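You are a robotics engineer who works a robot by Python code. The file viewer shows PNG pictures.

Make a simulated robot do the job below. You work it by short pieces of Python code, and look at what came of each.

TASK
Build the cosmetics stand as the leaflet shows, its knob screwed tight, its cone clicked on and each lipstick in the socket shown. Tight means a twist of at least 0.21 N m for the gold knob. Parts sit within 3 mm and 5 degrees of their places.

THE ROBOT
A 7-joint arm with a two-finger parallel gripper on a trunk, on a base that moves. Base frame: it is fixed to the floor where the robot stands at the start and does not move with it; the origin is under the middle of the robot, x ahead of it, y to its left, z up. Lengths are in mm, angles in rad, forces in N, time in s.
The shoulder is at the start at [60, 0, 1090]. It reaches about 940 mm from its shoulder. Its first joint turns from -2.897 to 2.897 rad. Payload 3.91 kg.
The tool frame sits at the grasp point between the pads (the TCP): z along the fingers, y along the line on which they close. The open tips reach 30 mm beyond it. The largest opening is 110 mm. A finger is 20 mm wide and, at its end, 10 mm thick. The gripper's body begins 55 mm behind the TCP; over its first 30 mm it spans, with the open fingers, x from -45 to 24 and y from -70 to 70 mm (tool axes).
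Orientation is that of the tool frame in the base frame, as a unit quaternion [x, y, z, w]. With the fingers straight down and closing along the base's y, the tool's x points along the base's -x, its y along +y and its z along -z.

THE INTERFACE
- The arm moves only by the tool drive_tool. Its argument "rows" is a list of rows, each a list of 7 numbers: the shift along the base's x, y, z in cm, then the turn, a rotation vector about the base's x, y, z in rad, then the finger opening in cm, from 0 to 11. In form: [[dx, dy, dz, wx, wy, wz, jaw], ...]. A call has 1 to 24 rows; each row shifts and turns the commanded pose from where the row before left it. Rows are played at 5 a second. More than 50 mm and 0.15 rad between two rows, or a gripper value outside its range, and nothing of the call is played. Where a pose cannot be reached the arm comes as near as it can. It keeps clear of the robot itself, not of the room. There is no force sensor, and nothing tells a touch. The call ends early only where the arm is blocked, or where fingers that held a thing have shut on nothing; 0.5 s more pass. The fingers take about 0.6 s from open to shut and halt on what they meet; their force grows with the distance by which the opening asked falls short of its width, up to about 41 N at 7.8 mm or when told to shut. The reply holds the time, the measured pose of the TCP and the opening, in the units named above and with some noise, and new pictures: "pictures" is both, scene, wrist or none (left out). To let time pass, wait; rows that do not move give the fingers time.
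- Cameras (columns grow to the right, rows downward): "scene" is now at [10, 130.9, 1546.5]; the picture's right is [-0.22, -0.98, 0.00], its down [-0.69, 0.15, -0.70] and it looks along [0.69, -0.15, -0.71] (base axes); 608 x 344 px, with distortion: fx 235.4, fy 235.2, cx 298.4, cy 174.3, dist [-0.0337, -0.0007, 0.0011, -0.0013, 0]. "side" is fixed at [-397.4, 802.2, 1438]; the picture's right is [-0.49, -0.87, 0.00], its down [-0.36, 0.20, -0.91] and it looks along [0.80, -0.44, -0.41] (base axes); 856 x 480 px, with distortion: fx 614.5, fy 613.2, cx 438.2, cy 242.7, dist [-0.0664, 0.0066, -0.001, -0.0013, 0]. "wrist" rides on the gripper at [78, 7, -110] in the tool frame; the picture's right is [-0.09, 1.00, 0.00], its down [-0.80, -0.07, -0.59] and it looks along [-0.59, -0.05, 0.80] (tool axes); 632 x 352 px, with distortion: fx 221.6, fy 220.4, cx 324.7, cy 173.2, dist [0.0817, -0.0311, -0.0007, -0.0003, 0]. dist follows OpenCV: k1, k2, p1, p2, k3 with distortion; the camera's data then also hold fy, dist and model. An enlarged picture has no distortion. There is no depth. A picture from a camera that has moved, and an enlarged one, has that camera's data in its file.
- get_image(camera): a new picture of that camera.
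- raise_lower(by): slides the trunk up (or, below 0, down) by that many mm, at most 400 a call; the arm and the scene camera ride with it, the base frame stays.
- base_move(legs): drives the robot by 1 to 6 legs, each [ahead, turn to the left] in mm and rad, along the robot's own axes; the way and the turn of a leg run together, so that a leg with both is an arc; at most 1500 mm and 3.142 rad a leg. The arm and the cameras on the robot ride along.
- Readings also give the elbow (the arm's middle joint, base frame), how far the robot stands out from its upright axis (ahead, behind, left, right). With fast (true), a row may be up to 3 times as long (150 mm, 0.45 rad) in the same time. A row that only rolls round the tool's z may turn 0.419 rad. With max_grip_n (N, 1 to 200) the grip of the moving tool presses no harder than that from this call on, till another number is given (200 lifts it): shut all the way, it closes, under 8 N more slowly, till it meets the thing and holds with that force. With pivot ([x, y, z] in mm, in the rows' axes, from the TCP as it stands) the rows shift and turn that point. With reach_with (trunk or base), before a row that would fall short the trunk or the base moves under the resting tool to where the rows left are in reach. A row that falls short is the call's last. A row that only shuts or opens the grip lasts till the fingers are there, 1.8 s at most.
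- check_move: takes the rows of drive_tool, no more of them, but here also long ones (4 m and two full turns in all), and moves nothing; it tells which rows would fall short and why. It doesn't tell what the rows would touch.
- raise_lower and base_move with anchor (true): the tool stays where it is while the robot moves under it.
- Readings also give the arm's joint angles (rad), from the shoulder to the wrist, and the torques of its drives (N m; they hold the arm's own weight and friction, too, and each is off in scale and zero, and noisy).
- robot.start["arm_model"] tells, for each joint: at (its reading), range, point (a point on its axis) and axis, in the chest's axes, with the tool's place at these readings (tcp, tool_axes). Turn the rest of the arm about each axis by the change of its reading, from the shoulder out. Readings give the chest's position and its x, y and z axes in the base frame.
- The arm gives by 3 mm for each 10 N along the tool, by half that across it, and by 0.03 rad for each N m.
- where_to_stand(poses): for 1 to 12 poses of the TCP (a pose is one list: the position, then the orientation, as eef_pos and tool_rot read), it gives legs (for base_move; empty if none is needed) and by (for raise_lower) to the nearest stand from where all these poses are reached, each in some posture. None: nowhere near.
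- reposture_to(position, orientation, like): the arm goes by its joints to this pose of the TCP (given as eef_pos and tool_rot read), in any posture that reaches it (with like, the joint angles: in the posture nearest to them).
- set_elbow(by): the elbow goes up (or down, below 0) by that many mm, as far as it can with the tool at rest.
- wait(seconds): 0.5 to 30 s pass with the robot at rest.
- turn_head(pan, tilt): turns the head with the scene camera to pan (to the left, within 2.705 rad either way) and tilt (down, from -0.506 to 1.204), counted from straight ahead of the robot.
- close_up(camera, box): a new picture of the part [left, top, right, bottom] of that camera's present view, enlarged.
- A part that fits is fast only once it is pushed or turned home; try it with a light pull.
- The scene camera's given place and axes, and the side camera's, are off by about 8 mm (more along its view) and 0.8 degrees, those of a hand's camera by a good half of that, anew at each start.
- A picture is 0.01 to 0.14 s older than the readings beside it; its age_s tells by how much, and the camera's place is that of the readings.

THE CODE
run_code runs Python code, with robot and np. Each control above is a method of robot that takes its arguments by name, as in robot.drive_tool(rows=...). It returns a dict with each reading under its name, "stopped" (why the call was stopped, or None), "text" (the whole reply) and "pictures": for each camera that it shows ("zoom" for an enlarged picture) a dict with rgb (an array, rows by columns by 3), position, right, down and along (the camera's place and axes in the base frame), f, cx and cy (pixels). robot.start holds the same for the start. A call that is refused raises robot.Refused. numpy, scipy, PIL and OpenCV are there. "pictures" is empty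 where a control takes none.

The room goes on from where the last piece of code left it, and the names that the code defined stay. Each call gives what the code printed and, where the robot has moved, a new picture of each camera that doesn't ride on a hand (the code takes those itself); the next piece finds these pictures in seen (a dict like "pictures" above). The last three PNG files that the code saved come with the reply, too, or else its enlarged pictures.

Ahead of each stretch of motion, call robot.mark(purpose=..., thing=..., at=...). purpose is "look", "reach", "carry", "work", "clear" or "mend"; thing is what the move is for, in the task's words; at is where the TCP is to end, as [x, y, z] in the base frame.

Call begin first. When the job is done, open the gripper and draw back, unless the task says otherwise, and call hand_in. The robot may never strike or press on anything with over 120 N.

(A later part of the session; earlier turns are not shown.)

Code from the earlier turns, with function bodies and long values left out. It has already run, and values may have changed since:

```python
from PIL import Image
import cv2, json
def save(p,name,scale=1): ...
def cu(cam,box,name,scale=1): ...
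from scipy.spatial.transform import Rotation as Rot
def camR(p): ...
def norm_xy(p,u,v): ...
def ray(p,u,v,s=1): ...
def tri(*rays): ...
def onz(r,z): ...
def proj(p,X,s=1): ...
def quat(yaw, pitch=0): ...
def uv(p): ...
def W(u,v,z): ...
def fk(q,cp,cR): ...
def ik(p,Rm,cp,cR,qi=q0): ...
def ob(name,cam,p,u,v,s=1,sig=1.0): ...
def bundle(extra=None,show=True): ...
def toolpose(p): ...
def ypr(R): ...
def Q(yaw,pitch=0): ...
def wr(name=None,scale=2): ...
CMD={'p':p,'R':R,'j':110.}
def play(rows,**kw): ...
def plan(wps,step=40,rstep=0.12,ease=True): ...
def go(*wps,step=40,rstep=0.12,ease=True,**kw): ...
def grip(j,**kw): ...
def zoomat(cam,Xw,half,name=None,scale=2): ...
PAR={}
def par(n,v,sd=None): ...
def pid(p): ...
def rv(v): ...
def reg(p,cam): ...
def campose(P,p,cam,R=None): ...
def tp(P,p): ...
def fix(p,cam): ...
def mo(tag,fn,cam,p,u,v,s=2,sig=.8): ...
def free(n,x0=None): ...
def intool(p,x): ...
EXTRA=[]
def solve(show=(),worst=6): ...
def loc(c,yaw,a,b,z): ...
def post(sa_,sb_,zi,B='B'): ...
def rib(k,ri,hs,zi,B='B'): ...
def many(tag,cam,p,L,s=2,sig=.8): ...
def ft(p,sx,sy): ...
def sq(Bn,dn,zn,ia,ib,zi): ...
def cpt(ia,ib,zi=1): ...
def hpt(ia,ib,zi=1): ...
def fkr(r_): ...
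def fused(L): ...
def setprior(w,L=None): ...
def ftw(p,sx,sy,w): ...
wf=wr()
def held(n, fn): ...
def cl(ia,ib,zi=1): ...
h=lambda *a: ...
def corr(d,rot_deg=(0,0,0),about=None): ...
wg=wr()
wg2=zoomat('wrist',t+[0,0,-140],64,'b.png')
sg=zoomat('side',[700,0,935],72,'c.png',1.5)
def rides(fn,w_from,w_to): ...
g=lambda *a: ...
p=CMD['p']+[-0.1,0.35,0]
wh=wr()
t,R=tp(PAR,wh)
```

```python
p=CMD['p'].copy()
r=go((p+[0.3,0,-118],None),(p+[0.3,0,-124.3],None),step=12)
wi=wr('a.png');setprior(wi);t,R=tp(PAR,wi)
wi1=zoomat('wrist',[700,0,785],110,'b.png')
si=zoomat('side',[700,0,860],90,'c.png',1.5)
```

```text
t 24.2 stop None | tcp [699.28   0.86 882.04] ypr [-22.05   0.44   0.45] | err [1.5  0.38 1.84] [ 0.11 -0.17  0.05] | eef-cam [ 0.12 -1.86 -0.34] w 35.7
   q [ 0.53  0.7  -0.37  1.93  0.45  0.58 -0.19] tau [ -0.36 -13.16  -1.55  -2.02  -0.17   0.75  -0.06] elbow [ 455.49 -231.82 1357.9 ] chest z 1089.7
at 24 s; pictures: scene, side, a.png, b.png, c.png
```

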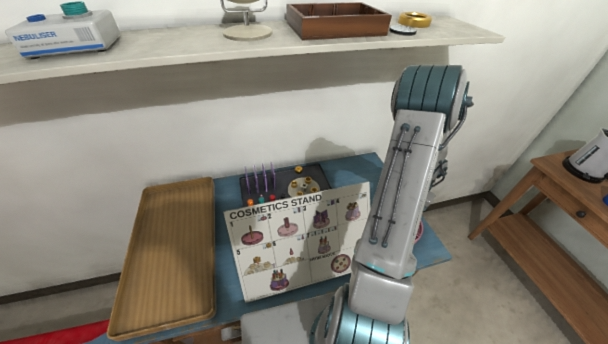

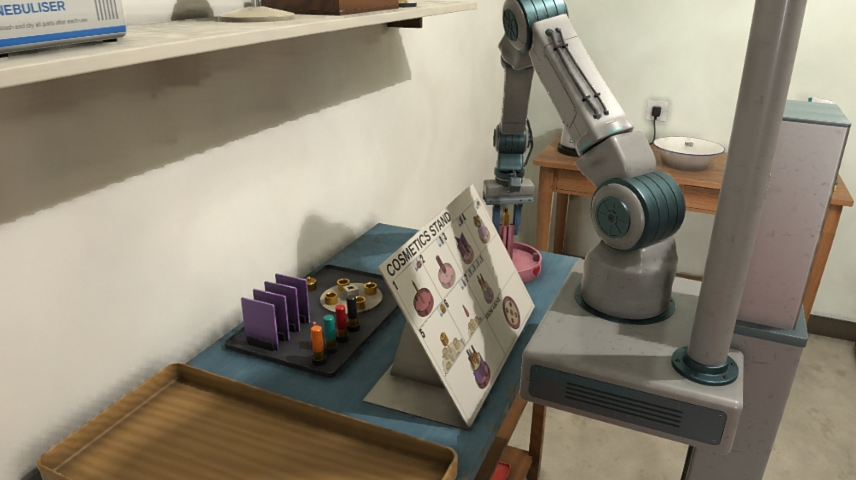

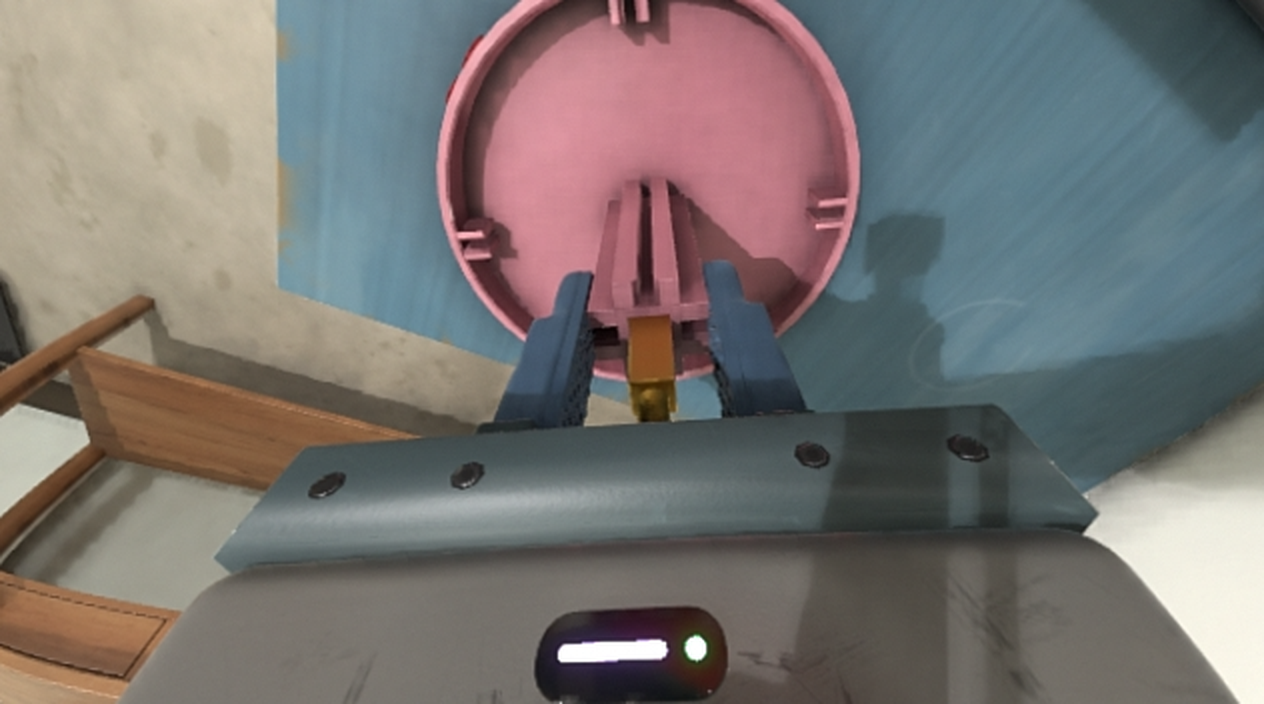

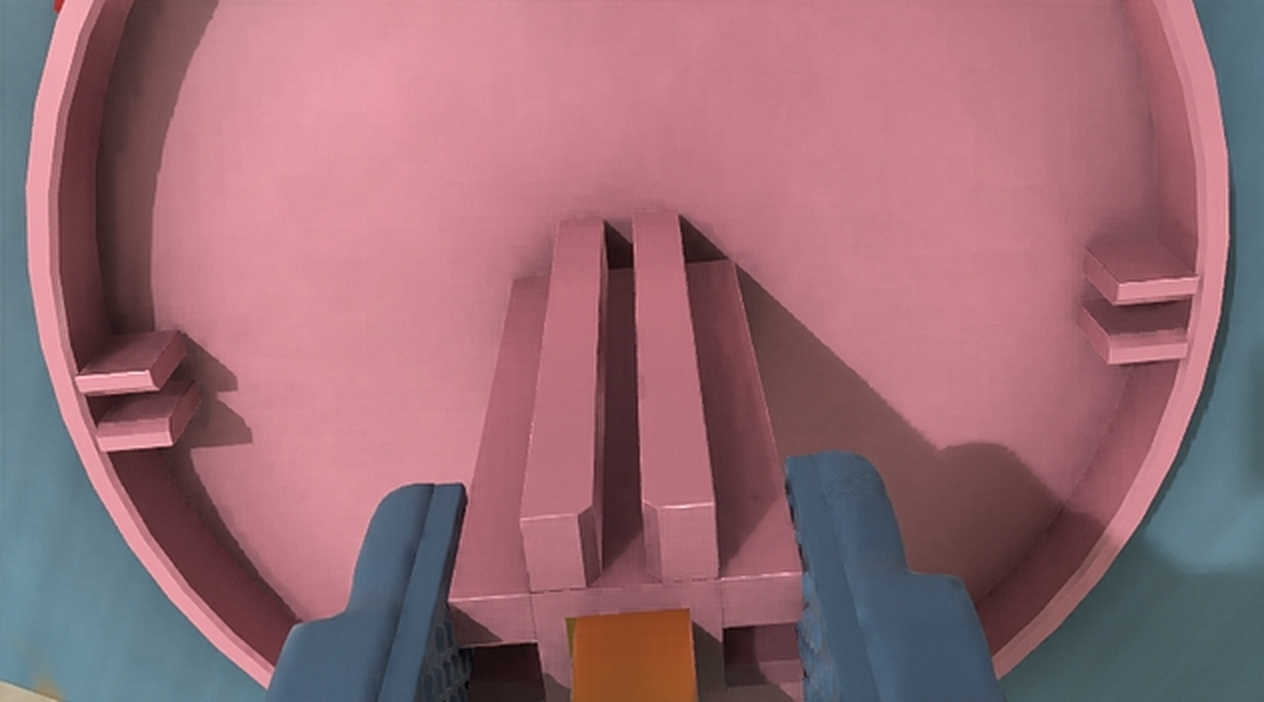

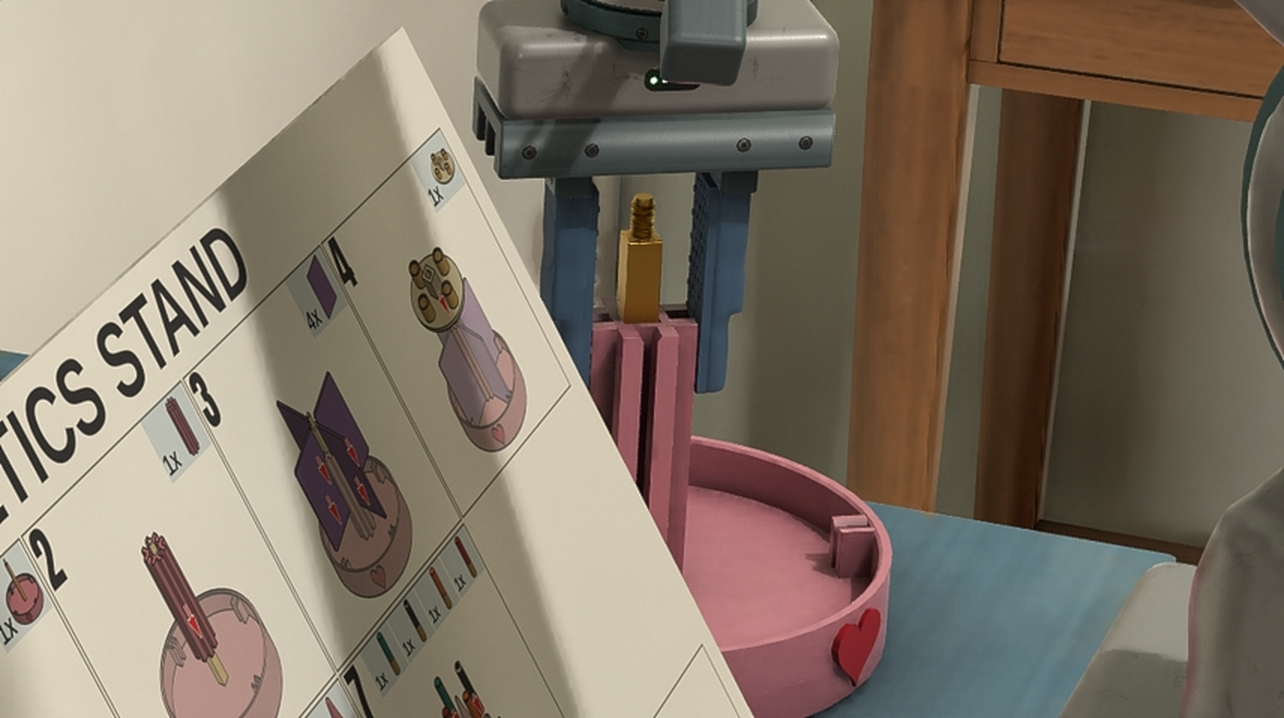

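```python
def overlay(p,cam,pts,name,s=2,lines=(),rad=4):
    im=np.array(Image.fromarray(np.asarray(p['rgb']).astype(np.uint8)).resize((int(p['rgb'].shape[1]*s),int(p['rgb'].shape[0]*s)),Image.LANCZOS));q=fix(p,cam)
    if len(pts):
        for a in proj(q,np.array(pts),s):
            if np.abs(a).max()<1e4: cv2.circle(im,(int(a[0]*16),int(a[1]*16)),rad*16,(0,255,0),1,cv2.LINE_AA,4)
    for L in lines: cv2.polylines(im,[(proj(q,np.array(L),s)*16).astype(np.int32)],False,(0,255,255),1,cv2.LINE_AA,4)
    if name: Image.fromarray(im).save(name)
    return im
print(proj(fix(si,'side'),post(0,0,3)(PAR),1.5),'seen 643,197')
many('wi1_','wrist',wi1,[(rib(3,1,3,1),172,446),(rib(3,2,3,1),99,451),(rib(3,1,-3,0),181,329),(rib(3,1,-3,1),151,371),(rib(1,1,-3,1),1110,364),(rib(1,2,-3,1),1185,358),(rib(1,1,3,1),1120,282),(rib(1,2,3,1),1198,276)],sig=1)
solve(('cal_w','B','p1','p2','p3','p4'),8)
PL={k:(PAR[f'p{k}n']+PAR[f'p{k}f'])/2 for k in (1,2,3,4)}
for k in PL: d=PAR[f'p{k}f']-PAR[f'p{k}n'];print(k,PL[k],uv(PL[k]),np.degrees(np.arctan2(d[1],d[0])),np.linalg.norm(d))
robot.mark(purpose='clear',thing='pink column',at=[698,0,960])
r=grip(52)
p=CMD['p'].copy()
r=go((p+[0,0,78],None,52),step=30)
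wj=wr();setprior(wj);wj1=zoomat('wrist',[700,0,880],60,'a.png')
robot.mark(purpose='reach',thing='purple divider',at=[float(a) for a in PL[4]+[0,0,6]])
r=go((W(590,-415,985),Q(-12),48),(W(720,-310,985),Q(12),38),(W(850,-90,945),Q(35),26),([*PL[4][:2],903],Q(37.8),24))
wk=wr();setprior(wk)
wk1=zoomat('wrist',PL[4]+[0,0,-30],110);overlay(wk1,'wrist',[PAR[f'p{k}{e}'] for k in PL for e in 'nf'],'b.png')
sk=zoomat('side',PL[4],72,'c.png',1.5)
```

```text
[[643.22 195.14]] seen 643,197
cal_wrist [-0.65  0.68  3.19  0.47  0.09 -0.05] sd [0.17 1.06 1.5  0.06 0.06 0.06]
p1n [613.49 584.31 862.85] sd [0.55 0.7  1.9 ]
p2n [635.69 556.19 862.74] sd [0.54 0.68 1.91]
p3n [657.88 527.75 862.61] sd [0.54 0.64 1.92]
p4n [679.9  499.16 862.79] sd [0.55 0.61 1.94]
p1f [671.34 628.97 862.49] sd [1.06 0.8  2.04]
p2f [693.31 600.6  862.66] sd [1.09 0.77 2.05]
p3f [715.7  572.14 862.55] sd [1.13 0.74 2.07]
p4f [737.36 543.64 862.66] sd [1.17 0.72 2.08]
B [700.13   0.53 -22.06] sd [0.35 0.27 0.08]
Bz [776.52 793.99 905.07 919.31] sd [1.96 1.93 1.86 1.87]
Bd [ 5.87 74.67 86.52  6.3   2.52] sd [0.03 0.16 0.19 0.04 0.1 ]
rms 0.8899794000294006 [('wfR_0', 'wrist', 3.2), ('wfR_2', 'wrist', 2.7), ('wc2_6', 'wrist', 2.5), ('knob', 'wrist', 2.4), ('tc', 'wrist', 2.3), ('wfR_3', 'wrist', 2.3), ('wb1_0', 'wrist', 2.2), ('wf2_13', 'wrist', 2.0)]
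1 [642.41 606.64 862.67] [880.53  73.31 862.67] 37.67066896541655 73.07910365398443
2 [664.5 578.4 862.7] [880.17  37.46 862.7 ] 37.62233953942325 72.74505128265147
3 [686.79 549.95 862.58] [879.84   1.32 862.58] 37.51811422126188 72.90132679700876
4 [708.63 521.4  862.73] [879.1  -34.61 862.73] 37.74868678699237 72.66473979243698
t 24.8 stop None | tcp [696.7    1.78 878.76] ypr [-22.11   0.3    0.45] | err [-1.07  1.3  -1.44] [ 0.16 -0.05 -0.01] | eef-cam [ 1.2  -2.08 -0.86] w 51.3
   q [ 0.53  0.7  -0.37  1.94  0.45  0.58 -0.2 ] tau [ -0.55 -17.39  -1.09  -4.62   0.03  -0.11  -0.04] elbow [ 455.78 -230.01 1359.1 ] chest z 1091.0
t 26.1 stop None | tcp [696.85   0.58 957.21] ypr [-22.11   0.42   0.5 ] | err [-0.93  0.1  -0.98] [ 0.15 -0.18 -0.  ] | eef-cam [ 0.75 -0.68  2.19] w 51.3
   q [ 0.46  0.55 -0.46  1.92  0.36  0.74 -0.12] tau [  0.77 -15.56  -0.71  -5.79   0.01   0.05  -0.12] elbow [ 428.25 -198.94 1397.6 ] chest z 1091.0
t 29.9 stop None | tcp [708.81 519.25 901.25] ypr [37.48 -0.34 -0.03] | err [ 0.18 -2.15 -1.75] [-0.23  0.25 -0.32] | eef-cam [ 0.69 -0.55 -0.65] w 25.9
   q [-0.18  0.97 -0.15  1.21  0.15  0.98 -0.02] tau [  0.77 -22.88  -0.23  -6.59   0.06  -0.06  -0.14] elbow [ 568.65  -34.12 1273.2 ] chest z 1091.2
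at 30 s; pictures: scene, side, a.png, b.png, c.png
```

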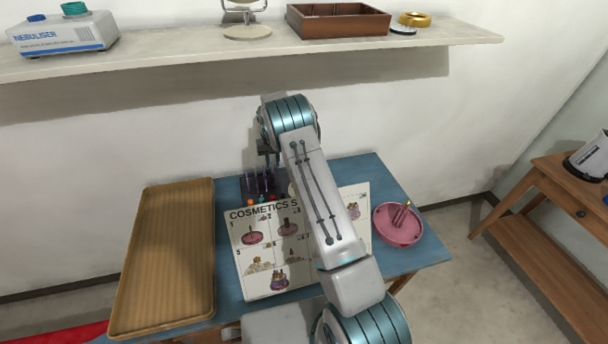

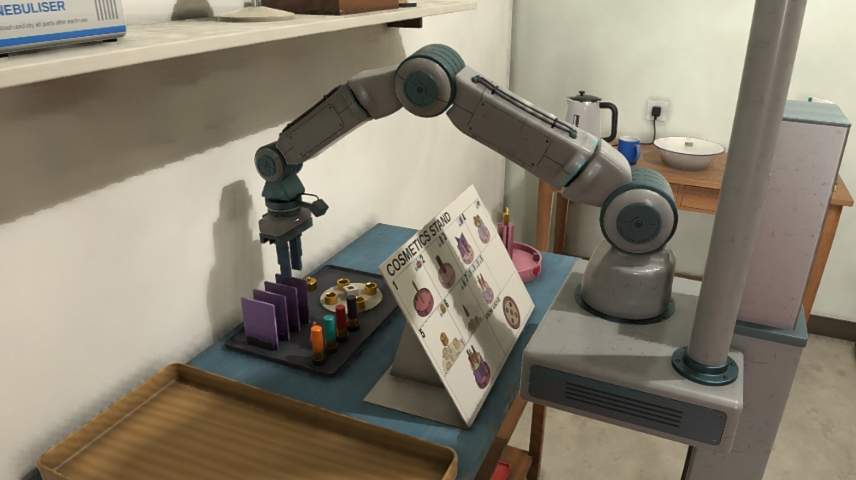

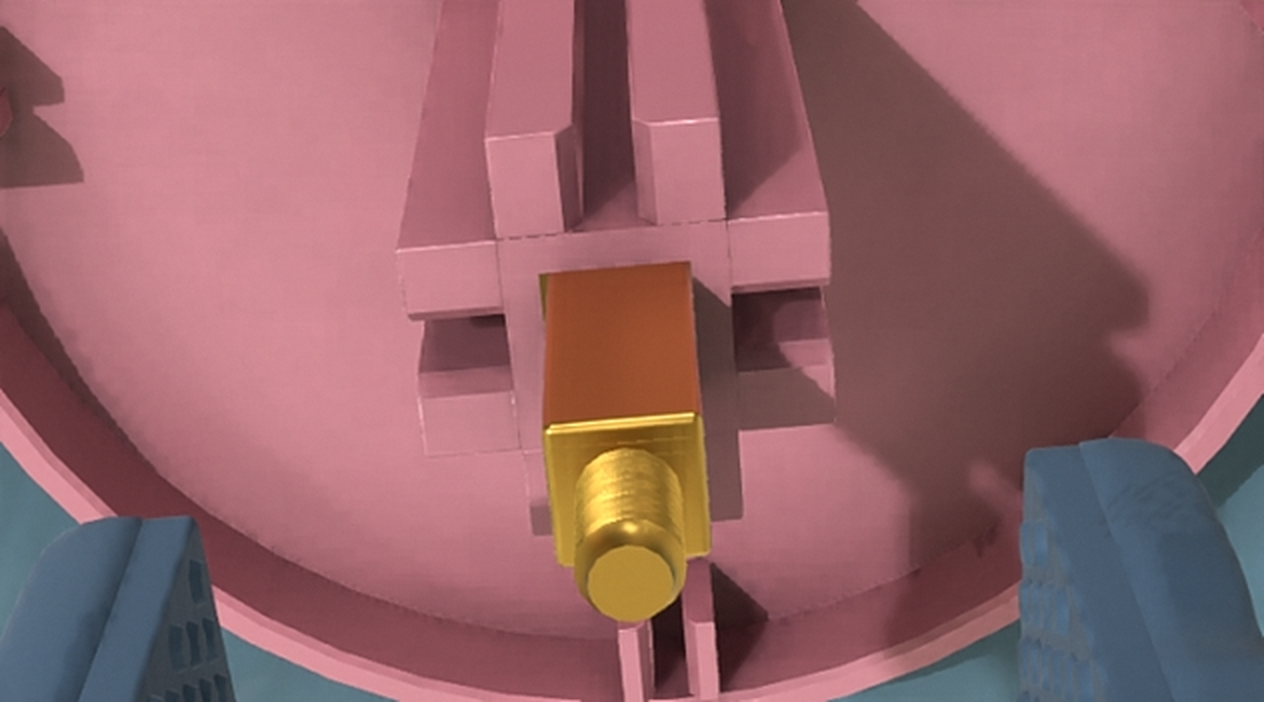

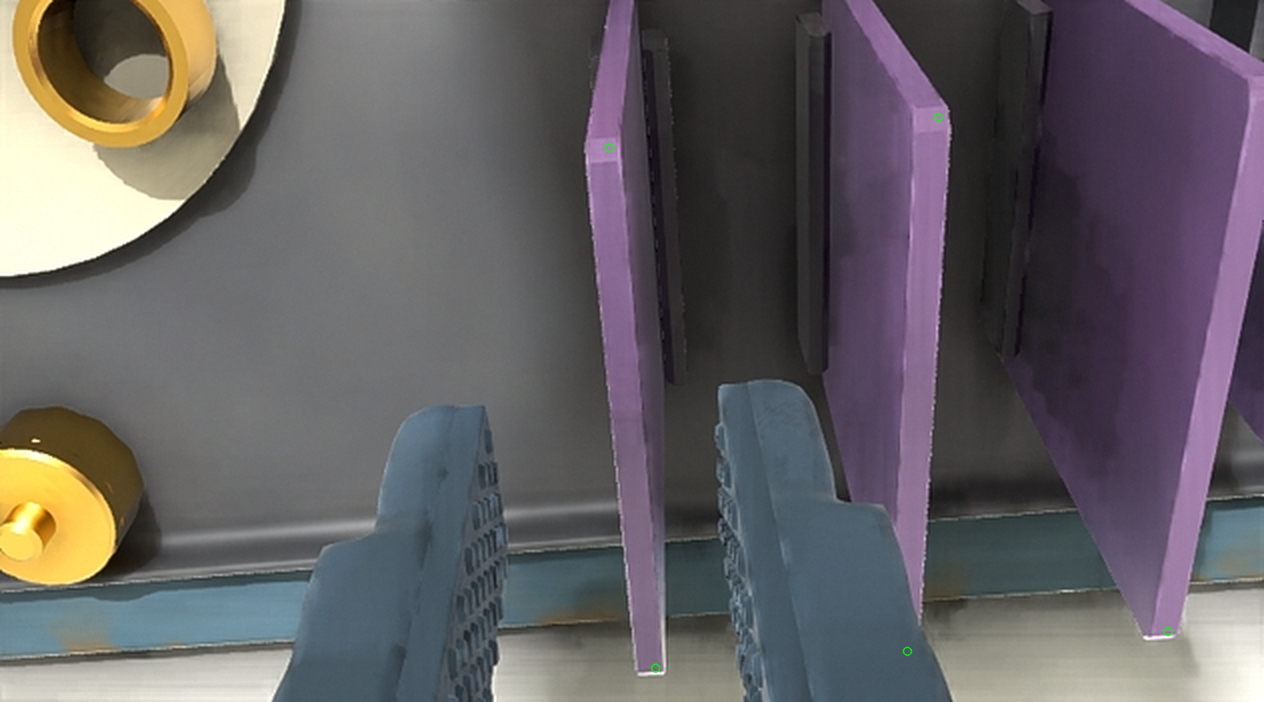

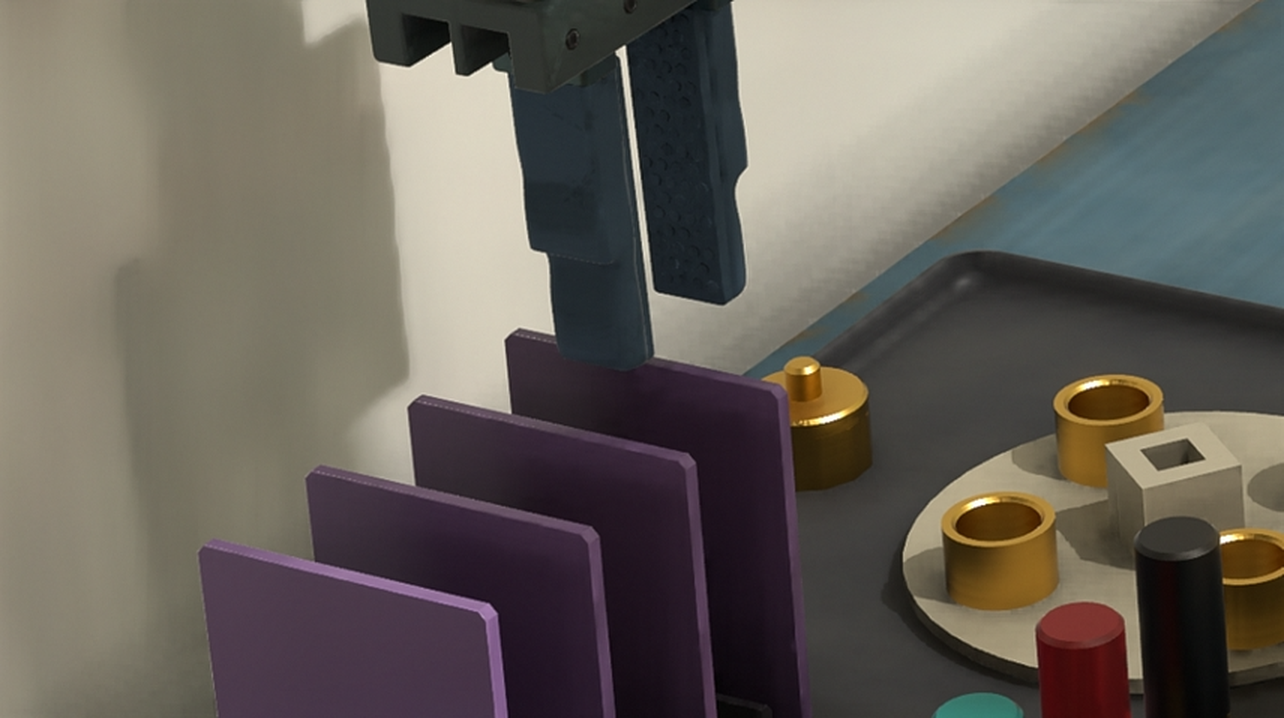

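```python
many('wj1_','wrist',wj1,[(post(-1,-1,2),543,426),(post(-1,1,2),700,412),(post(1,1,2),711,554),(post(1,-1,2),556,567),(post(0,0,3),630,583)],sig=1)
par('C2',[700,.5,-22]);par('C2z',[876.3])
def c2(ia,ib): return sq('C2','Cd','C2z',ia,ib,0)
many('wj1c','wrist',wj1,[(c2(-3,-2),485,139),(c2(-3,2),719,117),(c2(-2,3),829,211),(c2(-2,-3),396,250),(c2(2,-3),425,456),(c2(2,3),835,424),(c2(-2,-2),496,240),(c2(-2,2),726,220)])
many('wk1_','wrist',wk1,[(free('p4n'),603,150),(free('p3n'),931,119),(free('p4f'),651,673),(free('p2f'),1160,636),(free('knob'),18,540)],sig=1)
solve(('cal_w','B','C2','knob'),6)
PL={k:(PAR[f'p{k}n']+PAR[f'p{k}f'])/2 for k in (1,2,3,4)}
t,R=tp(PAR,wk);d=PL[4]-t;print(t,d,R.T@d,ypr(Rot.from_matrix(R)))
dd=PAR['p4f']-PAR['p4n'];print(np.degrees(np.arctan2(dd[1],dd[0])),np.linalg.norm(dd))
print('wall',uv(onz(ray(fix(wk1,'wrist'),560,624,2),761.5)))
assert np.hypot(*d[:2])<4
r=go((CMD['p']+d+[0,0,6],Q(37.9,.2),22),step=20)
r=grip(0,max_grip_n=20)
wl=wr('a.png')
```

```text
cal_wrist [-0.67  0.68  3.11  0.47  0.09 -0.06] sd [0.17 1.06 1.5  0.06 0.06 0.06]
knob [823.14 452.07 792.31] sd [0.77 0.47 2.04]
B [700.06   0.38 -22.06] sd [0.33 0.26 0.08]
Bz [776.81 794.26 905.28 919.56] sd [1.94 1.92 1.86 1.86]
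Bd [ 5.87 74.63 86.48  6.29  2.52] sd [0.03 0.16 0.18 0.04 0.1 ]
C2 [699.96   0.17 -22.26] sd [0.43 0.31 0.2 ]
C2z [876.21] sd [2.]
rms 0.894679113249069 [('wfR_0', 'wrist', 3.2), ('wfR_2', 'wrist', 2.7), ('wc2_6', 'wrist', 2.5), ('wk1_4', 'wrist', 2.4), ('knob', 'wrist', 2.4), ('tc', 'wrist', 2.3)]
[709.36 518.41 901.  ] [ -0.37   2.88 -37.99] [-1.75  2.58 37.97] [37.53 -0.45 -0.12]
37.75600254553581 72.97426608946022
wall [977.22 -59.7  761.5 ]
t 30.7 stop None | tcp [708.17 522.29 869.7 ] ypr [38.08  0.04 -0.29] | err [-0.09 -1.99 -1.32] [-0.32 -0.05  0.17] | eef-cam [ 0.03  0.31 -0.6 ] w 22.3
   q [-0.19  1.02 -0.15  1.21  0.15  0.92 -0.02] tau [ -0.3  -23.1   -0.34  -6.26   0.04  -0.12  -0.15] elbow [ 581.38  -26.5  1258.3 ] chest z 1091.2
t 32.4 stop None | tcp [708.46 523.96 870.19] ypr [37.91 -0.05  0.3 ] | err [ 0.2  -0.31 -0.82] [0.08 0.38 0.01] | eef-cam [-0.16 -1.06 -0.79] w 3.2
   q [-0.18  1.02 -0.14  1.21  0.16  0.92 -0.02] tau [  1.89 -22.2   -1.55  -6.46  -0.45  -0.07  -0.09] elbow [ 579.66  -30.11 1257.8 ] chest z 1091.2
at 32 s; pictures: scene, side, a.png
```

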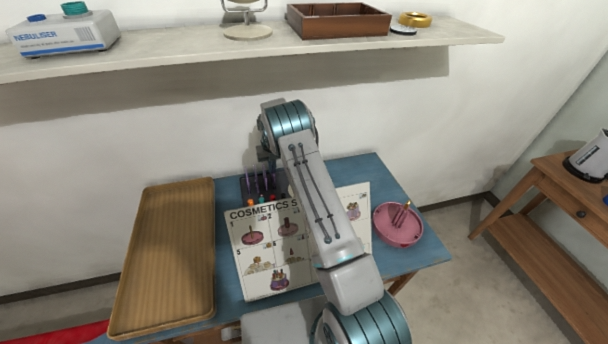

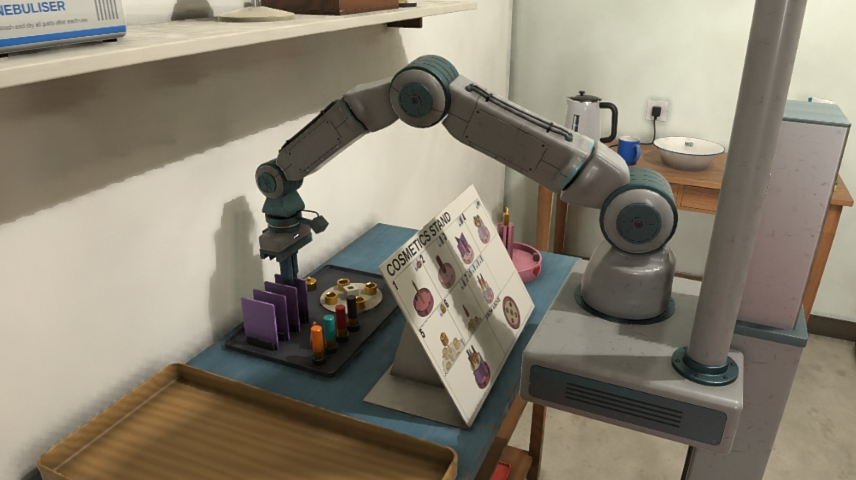

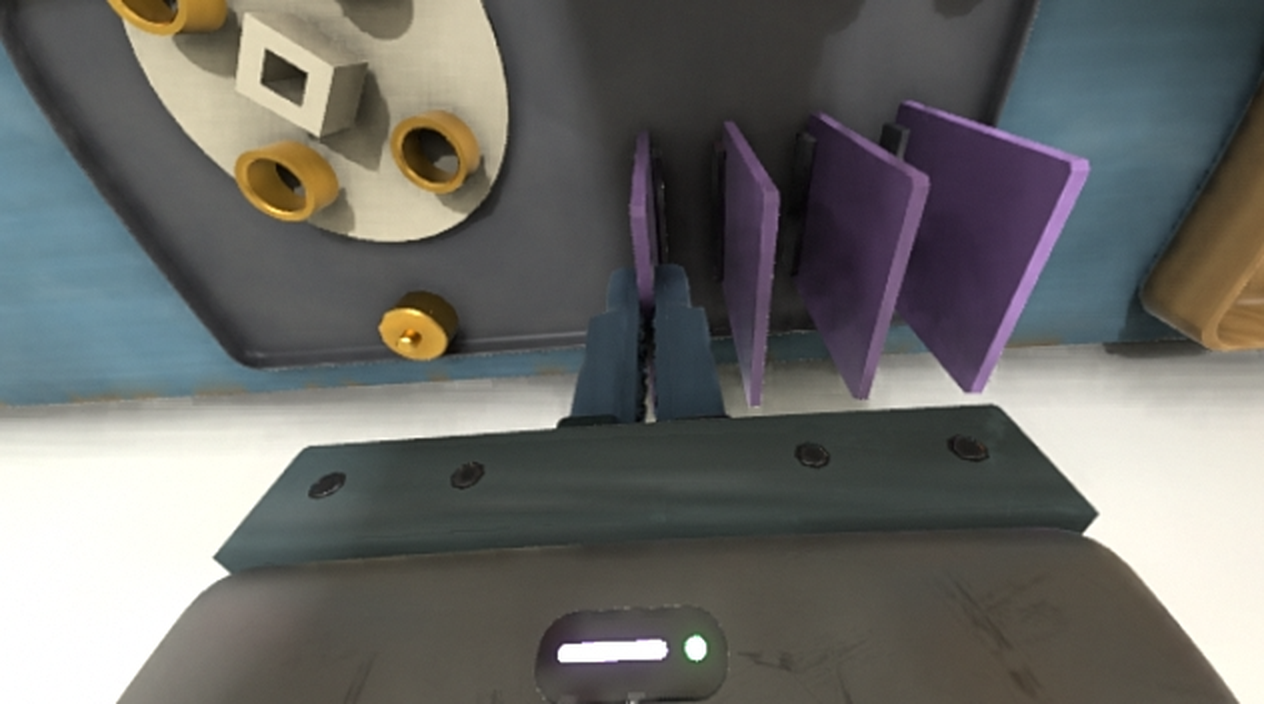

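```python
setprior(wl)
wl1=zoomat('wrist',PAR['knob'],53); wl2=zoomat('wrist',PAR['hub'],75); wl3=zoomat('wrist',PL[2]+[0,0,-25],150)
def slot(k,r,z): return loc(PAR['B'],PAR['B'][2]+90*k,r,0,z)
robot.mark(purpose='carry',thing='purple divider',at=[float(a) for a in slot(0,48,883)])
p=CMD['p'].copy()
r=go((p+[0,0,30],None),(W(865,-60,955),Q(35)),(W(790,-220,1015),Q(15)),(W(660,-410,1036),Q(-12)),(slot(0,54,1026),Q(-22.1)),(slot(0,48,989),Q(-22.1)))
wm=wr('a.png');setprior(wm)
wm1=zoomat('wrist',slot(0,10,915),75,'b.png')
sm=zoomat('side',slot(0,30,925),72,'c.png',1.5)
```

```text
t 36.6 stop None | tcp [748.   -19.49 987.74] ypr [-22.14  -0.11   0.1 ] | err [ 3.45 -1.84 -1.26] [ 0.13  0.06 -0.04] | eef-cam [-0.6  -1.31  0.36] w 3.2
   q [ 0.5   0.62 -0.46  1.7   0.34  0.91 -0.1 ] tau [ -0.17 -17.85  -1.39  -6.54   0.05   0.06  -0.11] elbow [ 438.62 -215.28 1380.1 ] chest z 1090.9
at 37 s; pictures: scene, side, a.png, b.png, c.png
```

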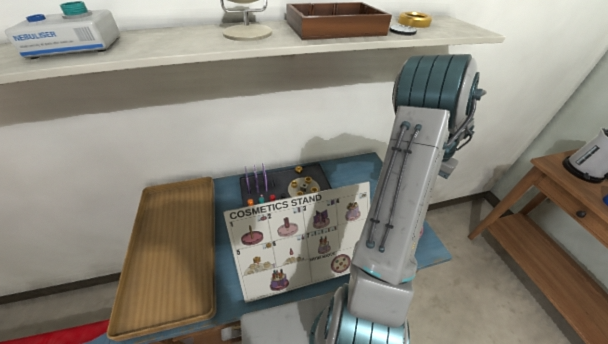

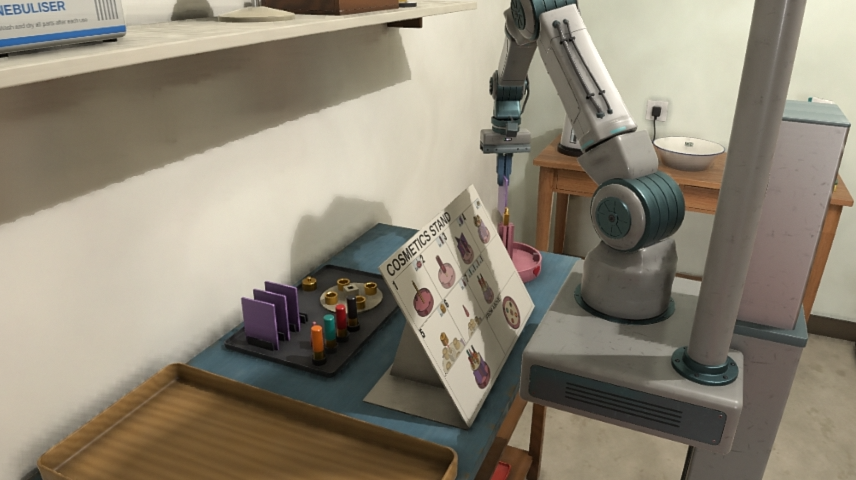

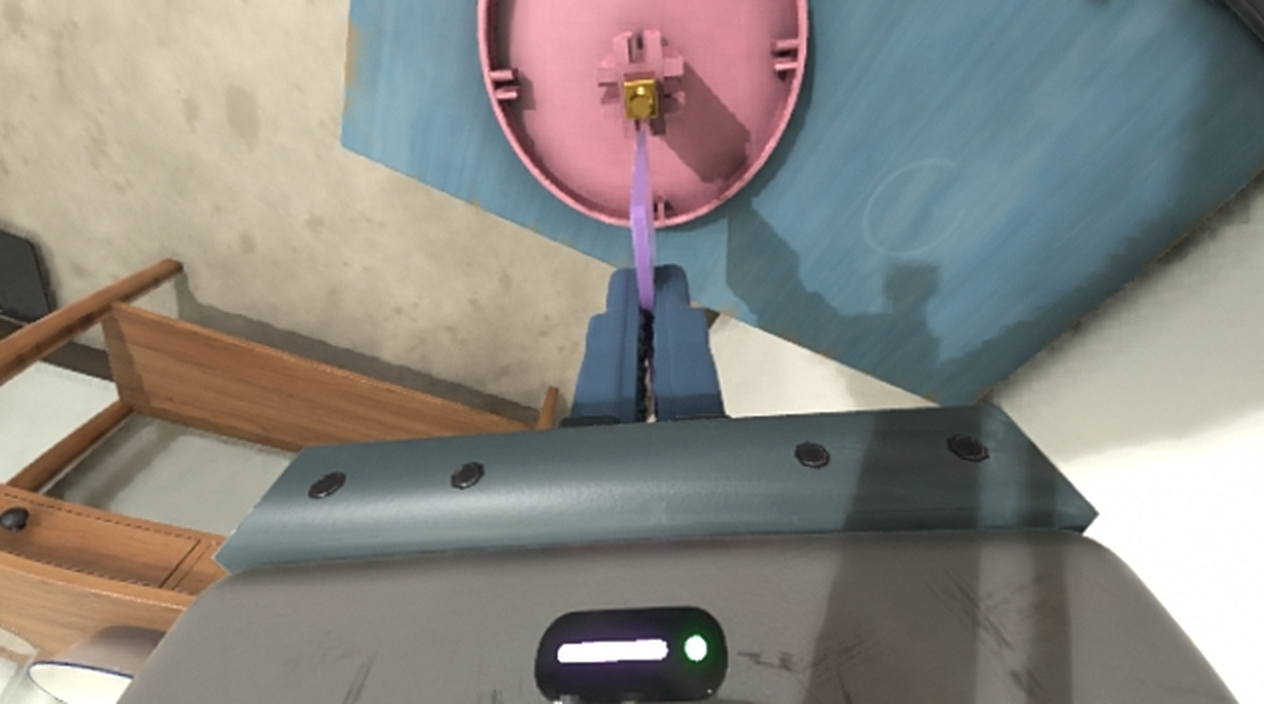

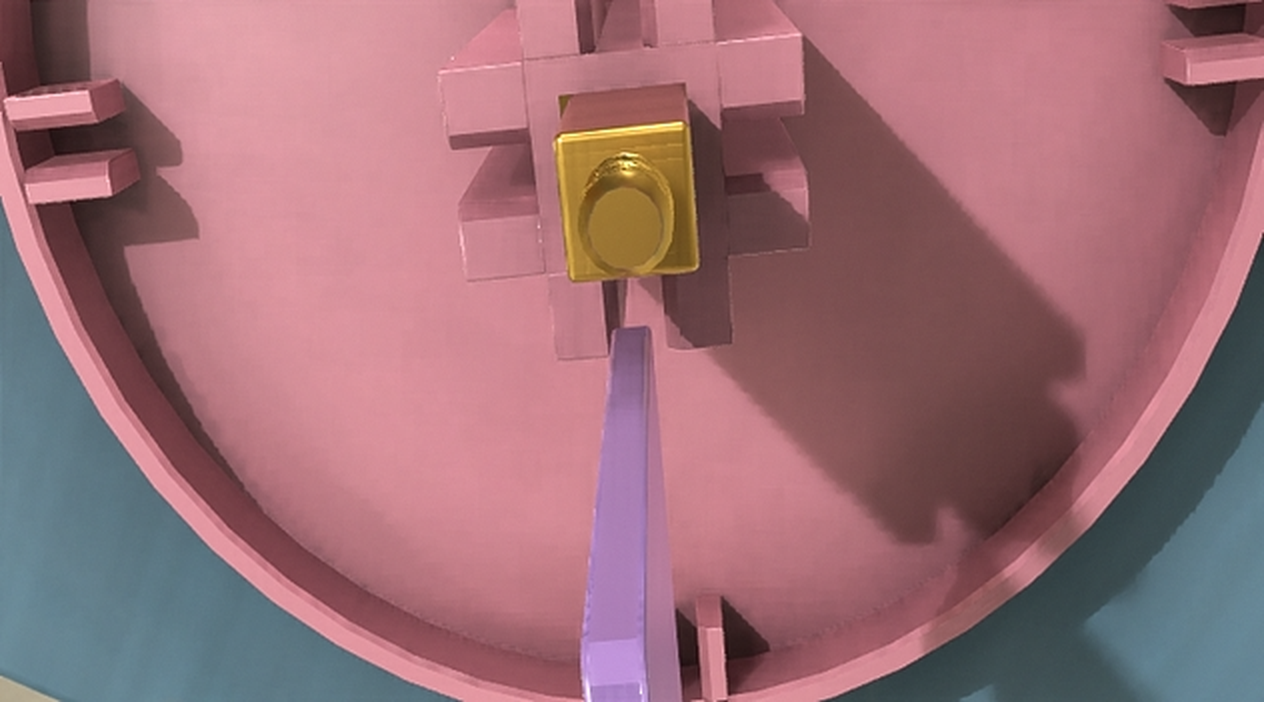

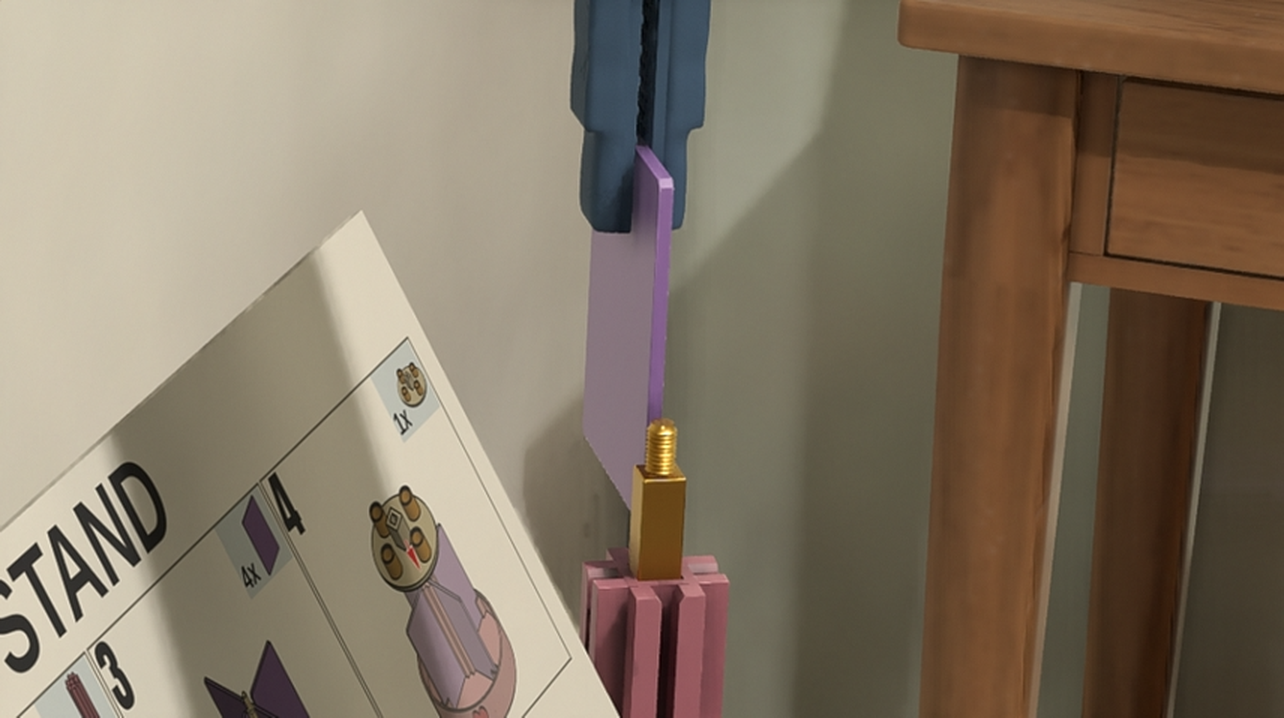

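```python
par('Pd',[37.5,99.5,2.,2.],[1,1,.3,.5]) # half width, height, half thickness, chamfer
EXTRA.append(lambda P:np.array([(np.linalg.norm(P[f'p{k}f']-P[f'p{k}n'])-(2*P['Pd'][0]-P['Pd'][3]))/.2 for k in (1,2,3,4)]))
def plate(n,w,e,s,c): # e=+1 camera-side edge; s=face (tool y); c: 0 top face end,1 top of edge,2 bottom of edge
    def x(P):
        hw,H,ht,ch=P['Pd'];l=np.array([e*(hw-ch*max(0,1-c)),s*ht,H-ch if c==2 else ch*c]);q=P[n];return q[:3]+rv(np.radians(q[3:]))@l
    return intool(w,x)
def plate_report(n,w,k):
    a=np.radians(PAR['B'][2]+90*k);Rb=rv([0,0,a]);o=np.r_[PAR['B'][:2],0]
    for e in (1,-1):
        for c in (1,2): print('edge',e,'top' if c==1 else 'bot',Rb.T@(plate(n,w,e,0,c)(PAR)-o))
    print('column off',Rb.T@(np.r_[PAR['C2'][:2],0]-o),'core',PAR['Cd'][1],'wall',PAR['Bd'][2],'floor',PAR['Bz'][0],'coltop',PAR['C2z'])
par('hP4',[0,0,6,0,0,0],[2,.4,1,.3,.5,.3]);pl=lambda *a:plate('hP4',wm,*a)
many('wm1_','wrist',wm1,[(pl(1,-1,2),615.5,328),(pl(1,1,2),649,326),(pl(1,-1,1),586,642),(pl(1,1,1),642,639),(pl(1,0,0),613.5,684.5),(post(-1,-1,2),554,131),(post(-1,1,2),691,119),(post(1,1,2),700,272),(post(1,-1,2),569,283),(post(0,0,3),626,226),(c2(-2,-3),437,72),(c2(-2,3),803,33),(c2(2,3),810,246),(c2(2,-3),466,282),(c2(3,-2),557,360),(c2(3,2),733,344),(rib(3,1,3,1),112,197),(rib(3,2,3,1),28,205),(rib(1,1,-3,1),1187,86)])
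many('sm_','side',sm,[(pl(1,0,.5),665,184),(pl(-1,1,2),583,433),(post(0,0,3),662,422),(post(-1,1,2),642,480),(post(-1,-1,2),686,477)],1.5)
solve(('cal_w','B','C2','Pd','hP'),6);plate_report('hP4',wm,0)
```

```text
cal_wrist [-0.71  0.76  3.05  0.48  0.11 -0.06] sd [0.16 0.6  0.85 0.05 0.05 0.06]
B [700.11   0.48 -22.03] sd [0.3  0.24 0.07]
Bz [776.97 794.42 905.47 919.67] sd [1.13 1.09 1.   1.  ]
Bd [ 5.9  74.63 86.49  6.3   2.52] sd [0.03 0.15 0.17 0.04 0.1 ]
C2 [699.86   0.32 -22.13] sd [0.31 0.25 0.15]
C2z [876.68] sd [1.08]
Pd [ 37.46 100.78   1.74   2.01] sd [0.21 0.7  0.06 0.09]
hP4 [-0.4  -0.02  6.   -0.01  0.14  0.15] sd [0.36 0.17 0.89 0.08 0.14 0.22]
rms 0.9039592032215573 [('wfR_0', 'wrist', 3.2), ('wfR_2', 'wrist', 2.8), ('wc2_6', 'wrist', 2.5), ('wk1_4', 'wrist', 2.4), ('tc', 'wrist', 2.4), ('knob', 'wrist', 2.4)]
edge 1 top [ 14.65  -1.49 979.55]
edge 1 bot [ 14.05  -1.23 882.79]
edge -1 top [ 89.57  -1.81 979.08]
edge -1 bot [ 88.97  -1.55 882.32]
column off [-0.17 -0.25  0.  ] core 9.491079592015288 wall 86.4928654783798 floor 776.9658890001979 coltop [876.68]
at 37 s; pictures: none, as the robot has not moved
```

```python
def plate_corr(n,w,k,rmid=47.9):
    a=np.radians(PAR['B'][2]+90*k);Rb=rv([0,0,a]);o=np.r_[PAR['B'][:2],0]
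    pts=np.array([plate(n,w,e,0,c)(PAR) for e in (1,-1) for c in (1,2)]);L=(pts-o)@Rb
    sgn=np.sign(L[0,0]-L[2,0]);hw=PAR['Pd'][0];zm=L[:,2].mean();hh=(PAR['Pd'][1]-2*PAR['Pd'][3])/2
    T=np.array([[rmid+e*sgn*hw,0,zm+s*hh] for e in (1,-1) for s in (1,-1)])@Rb.T+o
    dR,_=Rot.align_vectors(T-T.mean(0),pts-pts.mean(0));t,_=tp(PAR,w)
    d=T.mean(0)+dR.apply(t-pts.mean(0))-t;print('shift',d,'turn',np.degrees(dR.as_rotvec()))
    return CMD['p']+d,dR*CMD['R'],zm-PAR['Pd'][1]/2
p,R,zb_=plate_corr('hP4',wm,0)
r=go((p+[0,0,-1.5],R),step=3)
r=go((p+[0,0,-10],R),(p+[0,0,800.5-zb_],R),step=9)
wn=wr();setprior(wn)
wn1=zoomat('wrist',slot(0,40,835),120);overlay(wn1,'wrist',[],'a.png',lines=[[plate('hP4',wn,*a)(PAR) for a in [(1,1,1),(1,1,2),(-1,1,2),(-1,1,1)]]])
wn2=zoomat('wrist',slot(0,75,795),53,'b.png')
```

```text
shift [-3.32  3.15 -0.  ] turn [-0.28 -0.27  0.24]
t 37.4 stop None | tcp [740.75 -15.84 986.87] ypr [-22.1    0.25  -0.21] | err [-0.48 -1.34 -0.63] [-0.01  0.12 -0.24] | eef-cam [ 2.05  0.34 -0.07] w 3.2
   q [ 0.49  0.61 -0.47  1.72  0.33  0.89 -0.09] tau [  0.41 -16.9   -1.39  -6.32   0.05   0.09  -0.09] elbow [ 436.12 -210.72 1381.  ] chest z 1090.9
t 39.9 stop None | tcp [743.23 -16.38 908.98] ypr [-22.11   0.7   -0.2 ] | err [ 2.   -1.88  0.02] [-0.17 -0.3  -0.26] | eef-cam [ 0.07 -0.92 -0.18] w 3.2
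   q [ 0.53  0.73 -0.4   1.76  0.4   0.72 -0.14] tau [ -0.2  -16.41  -0.61  -2.48  -0.08   1.4   -0.07] elbow [ 460.94 -237.32 1351.3 ] chest z 1090.2
at 40 s; pictures: scene, side, a.png, b.png
```

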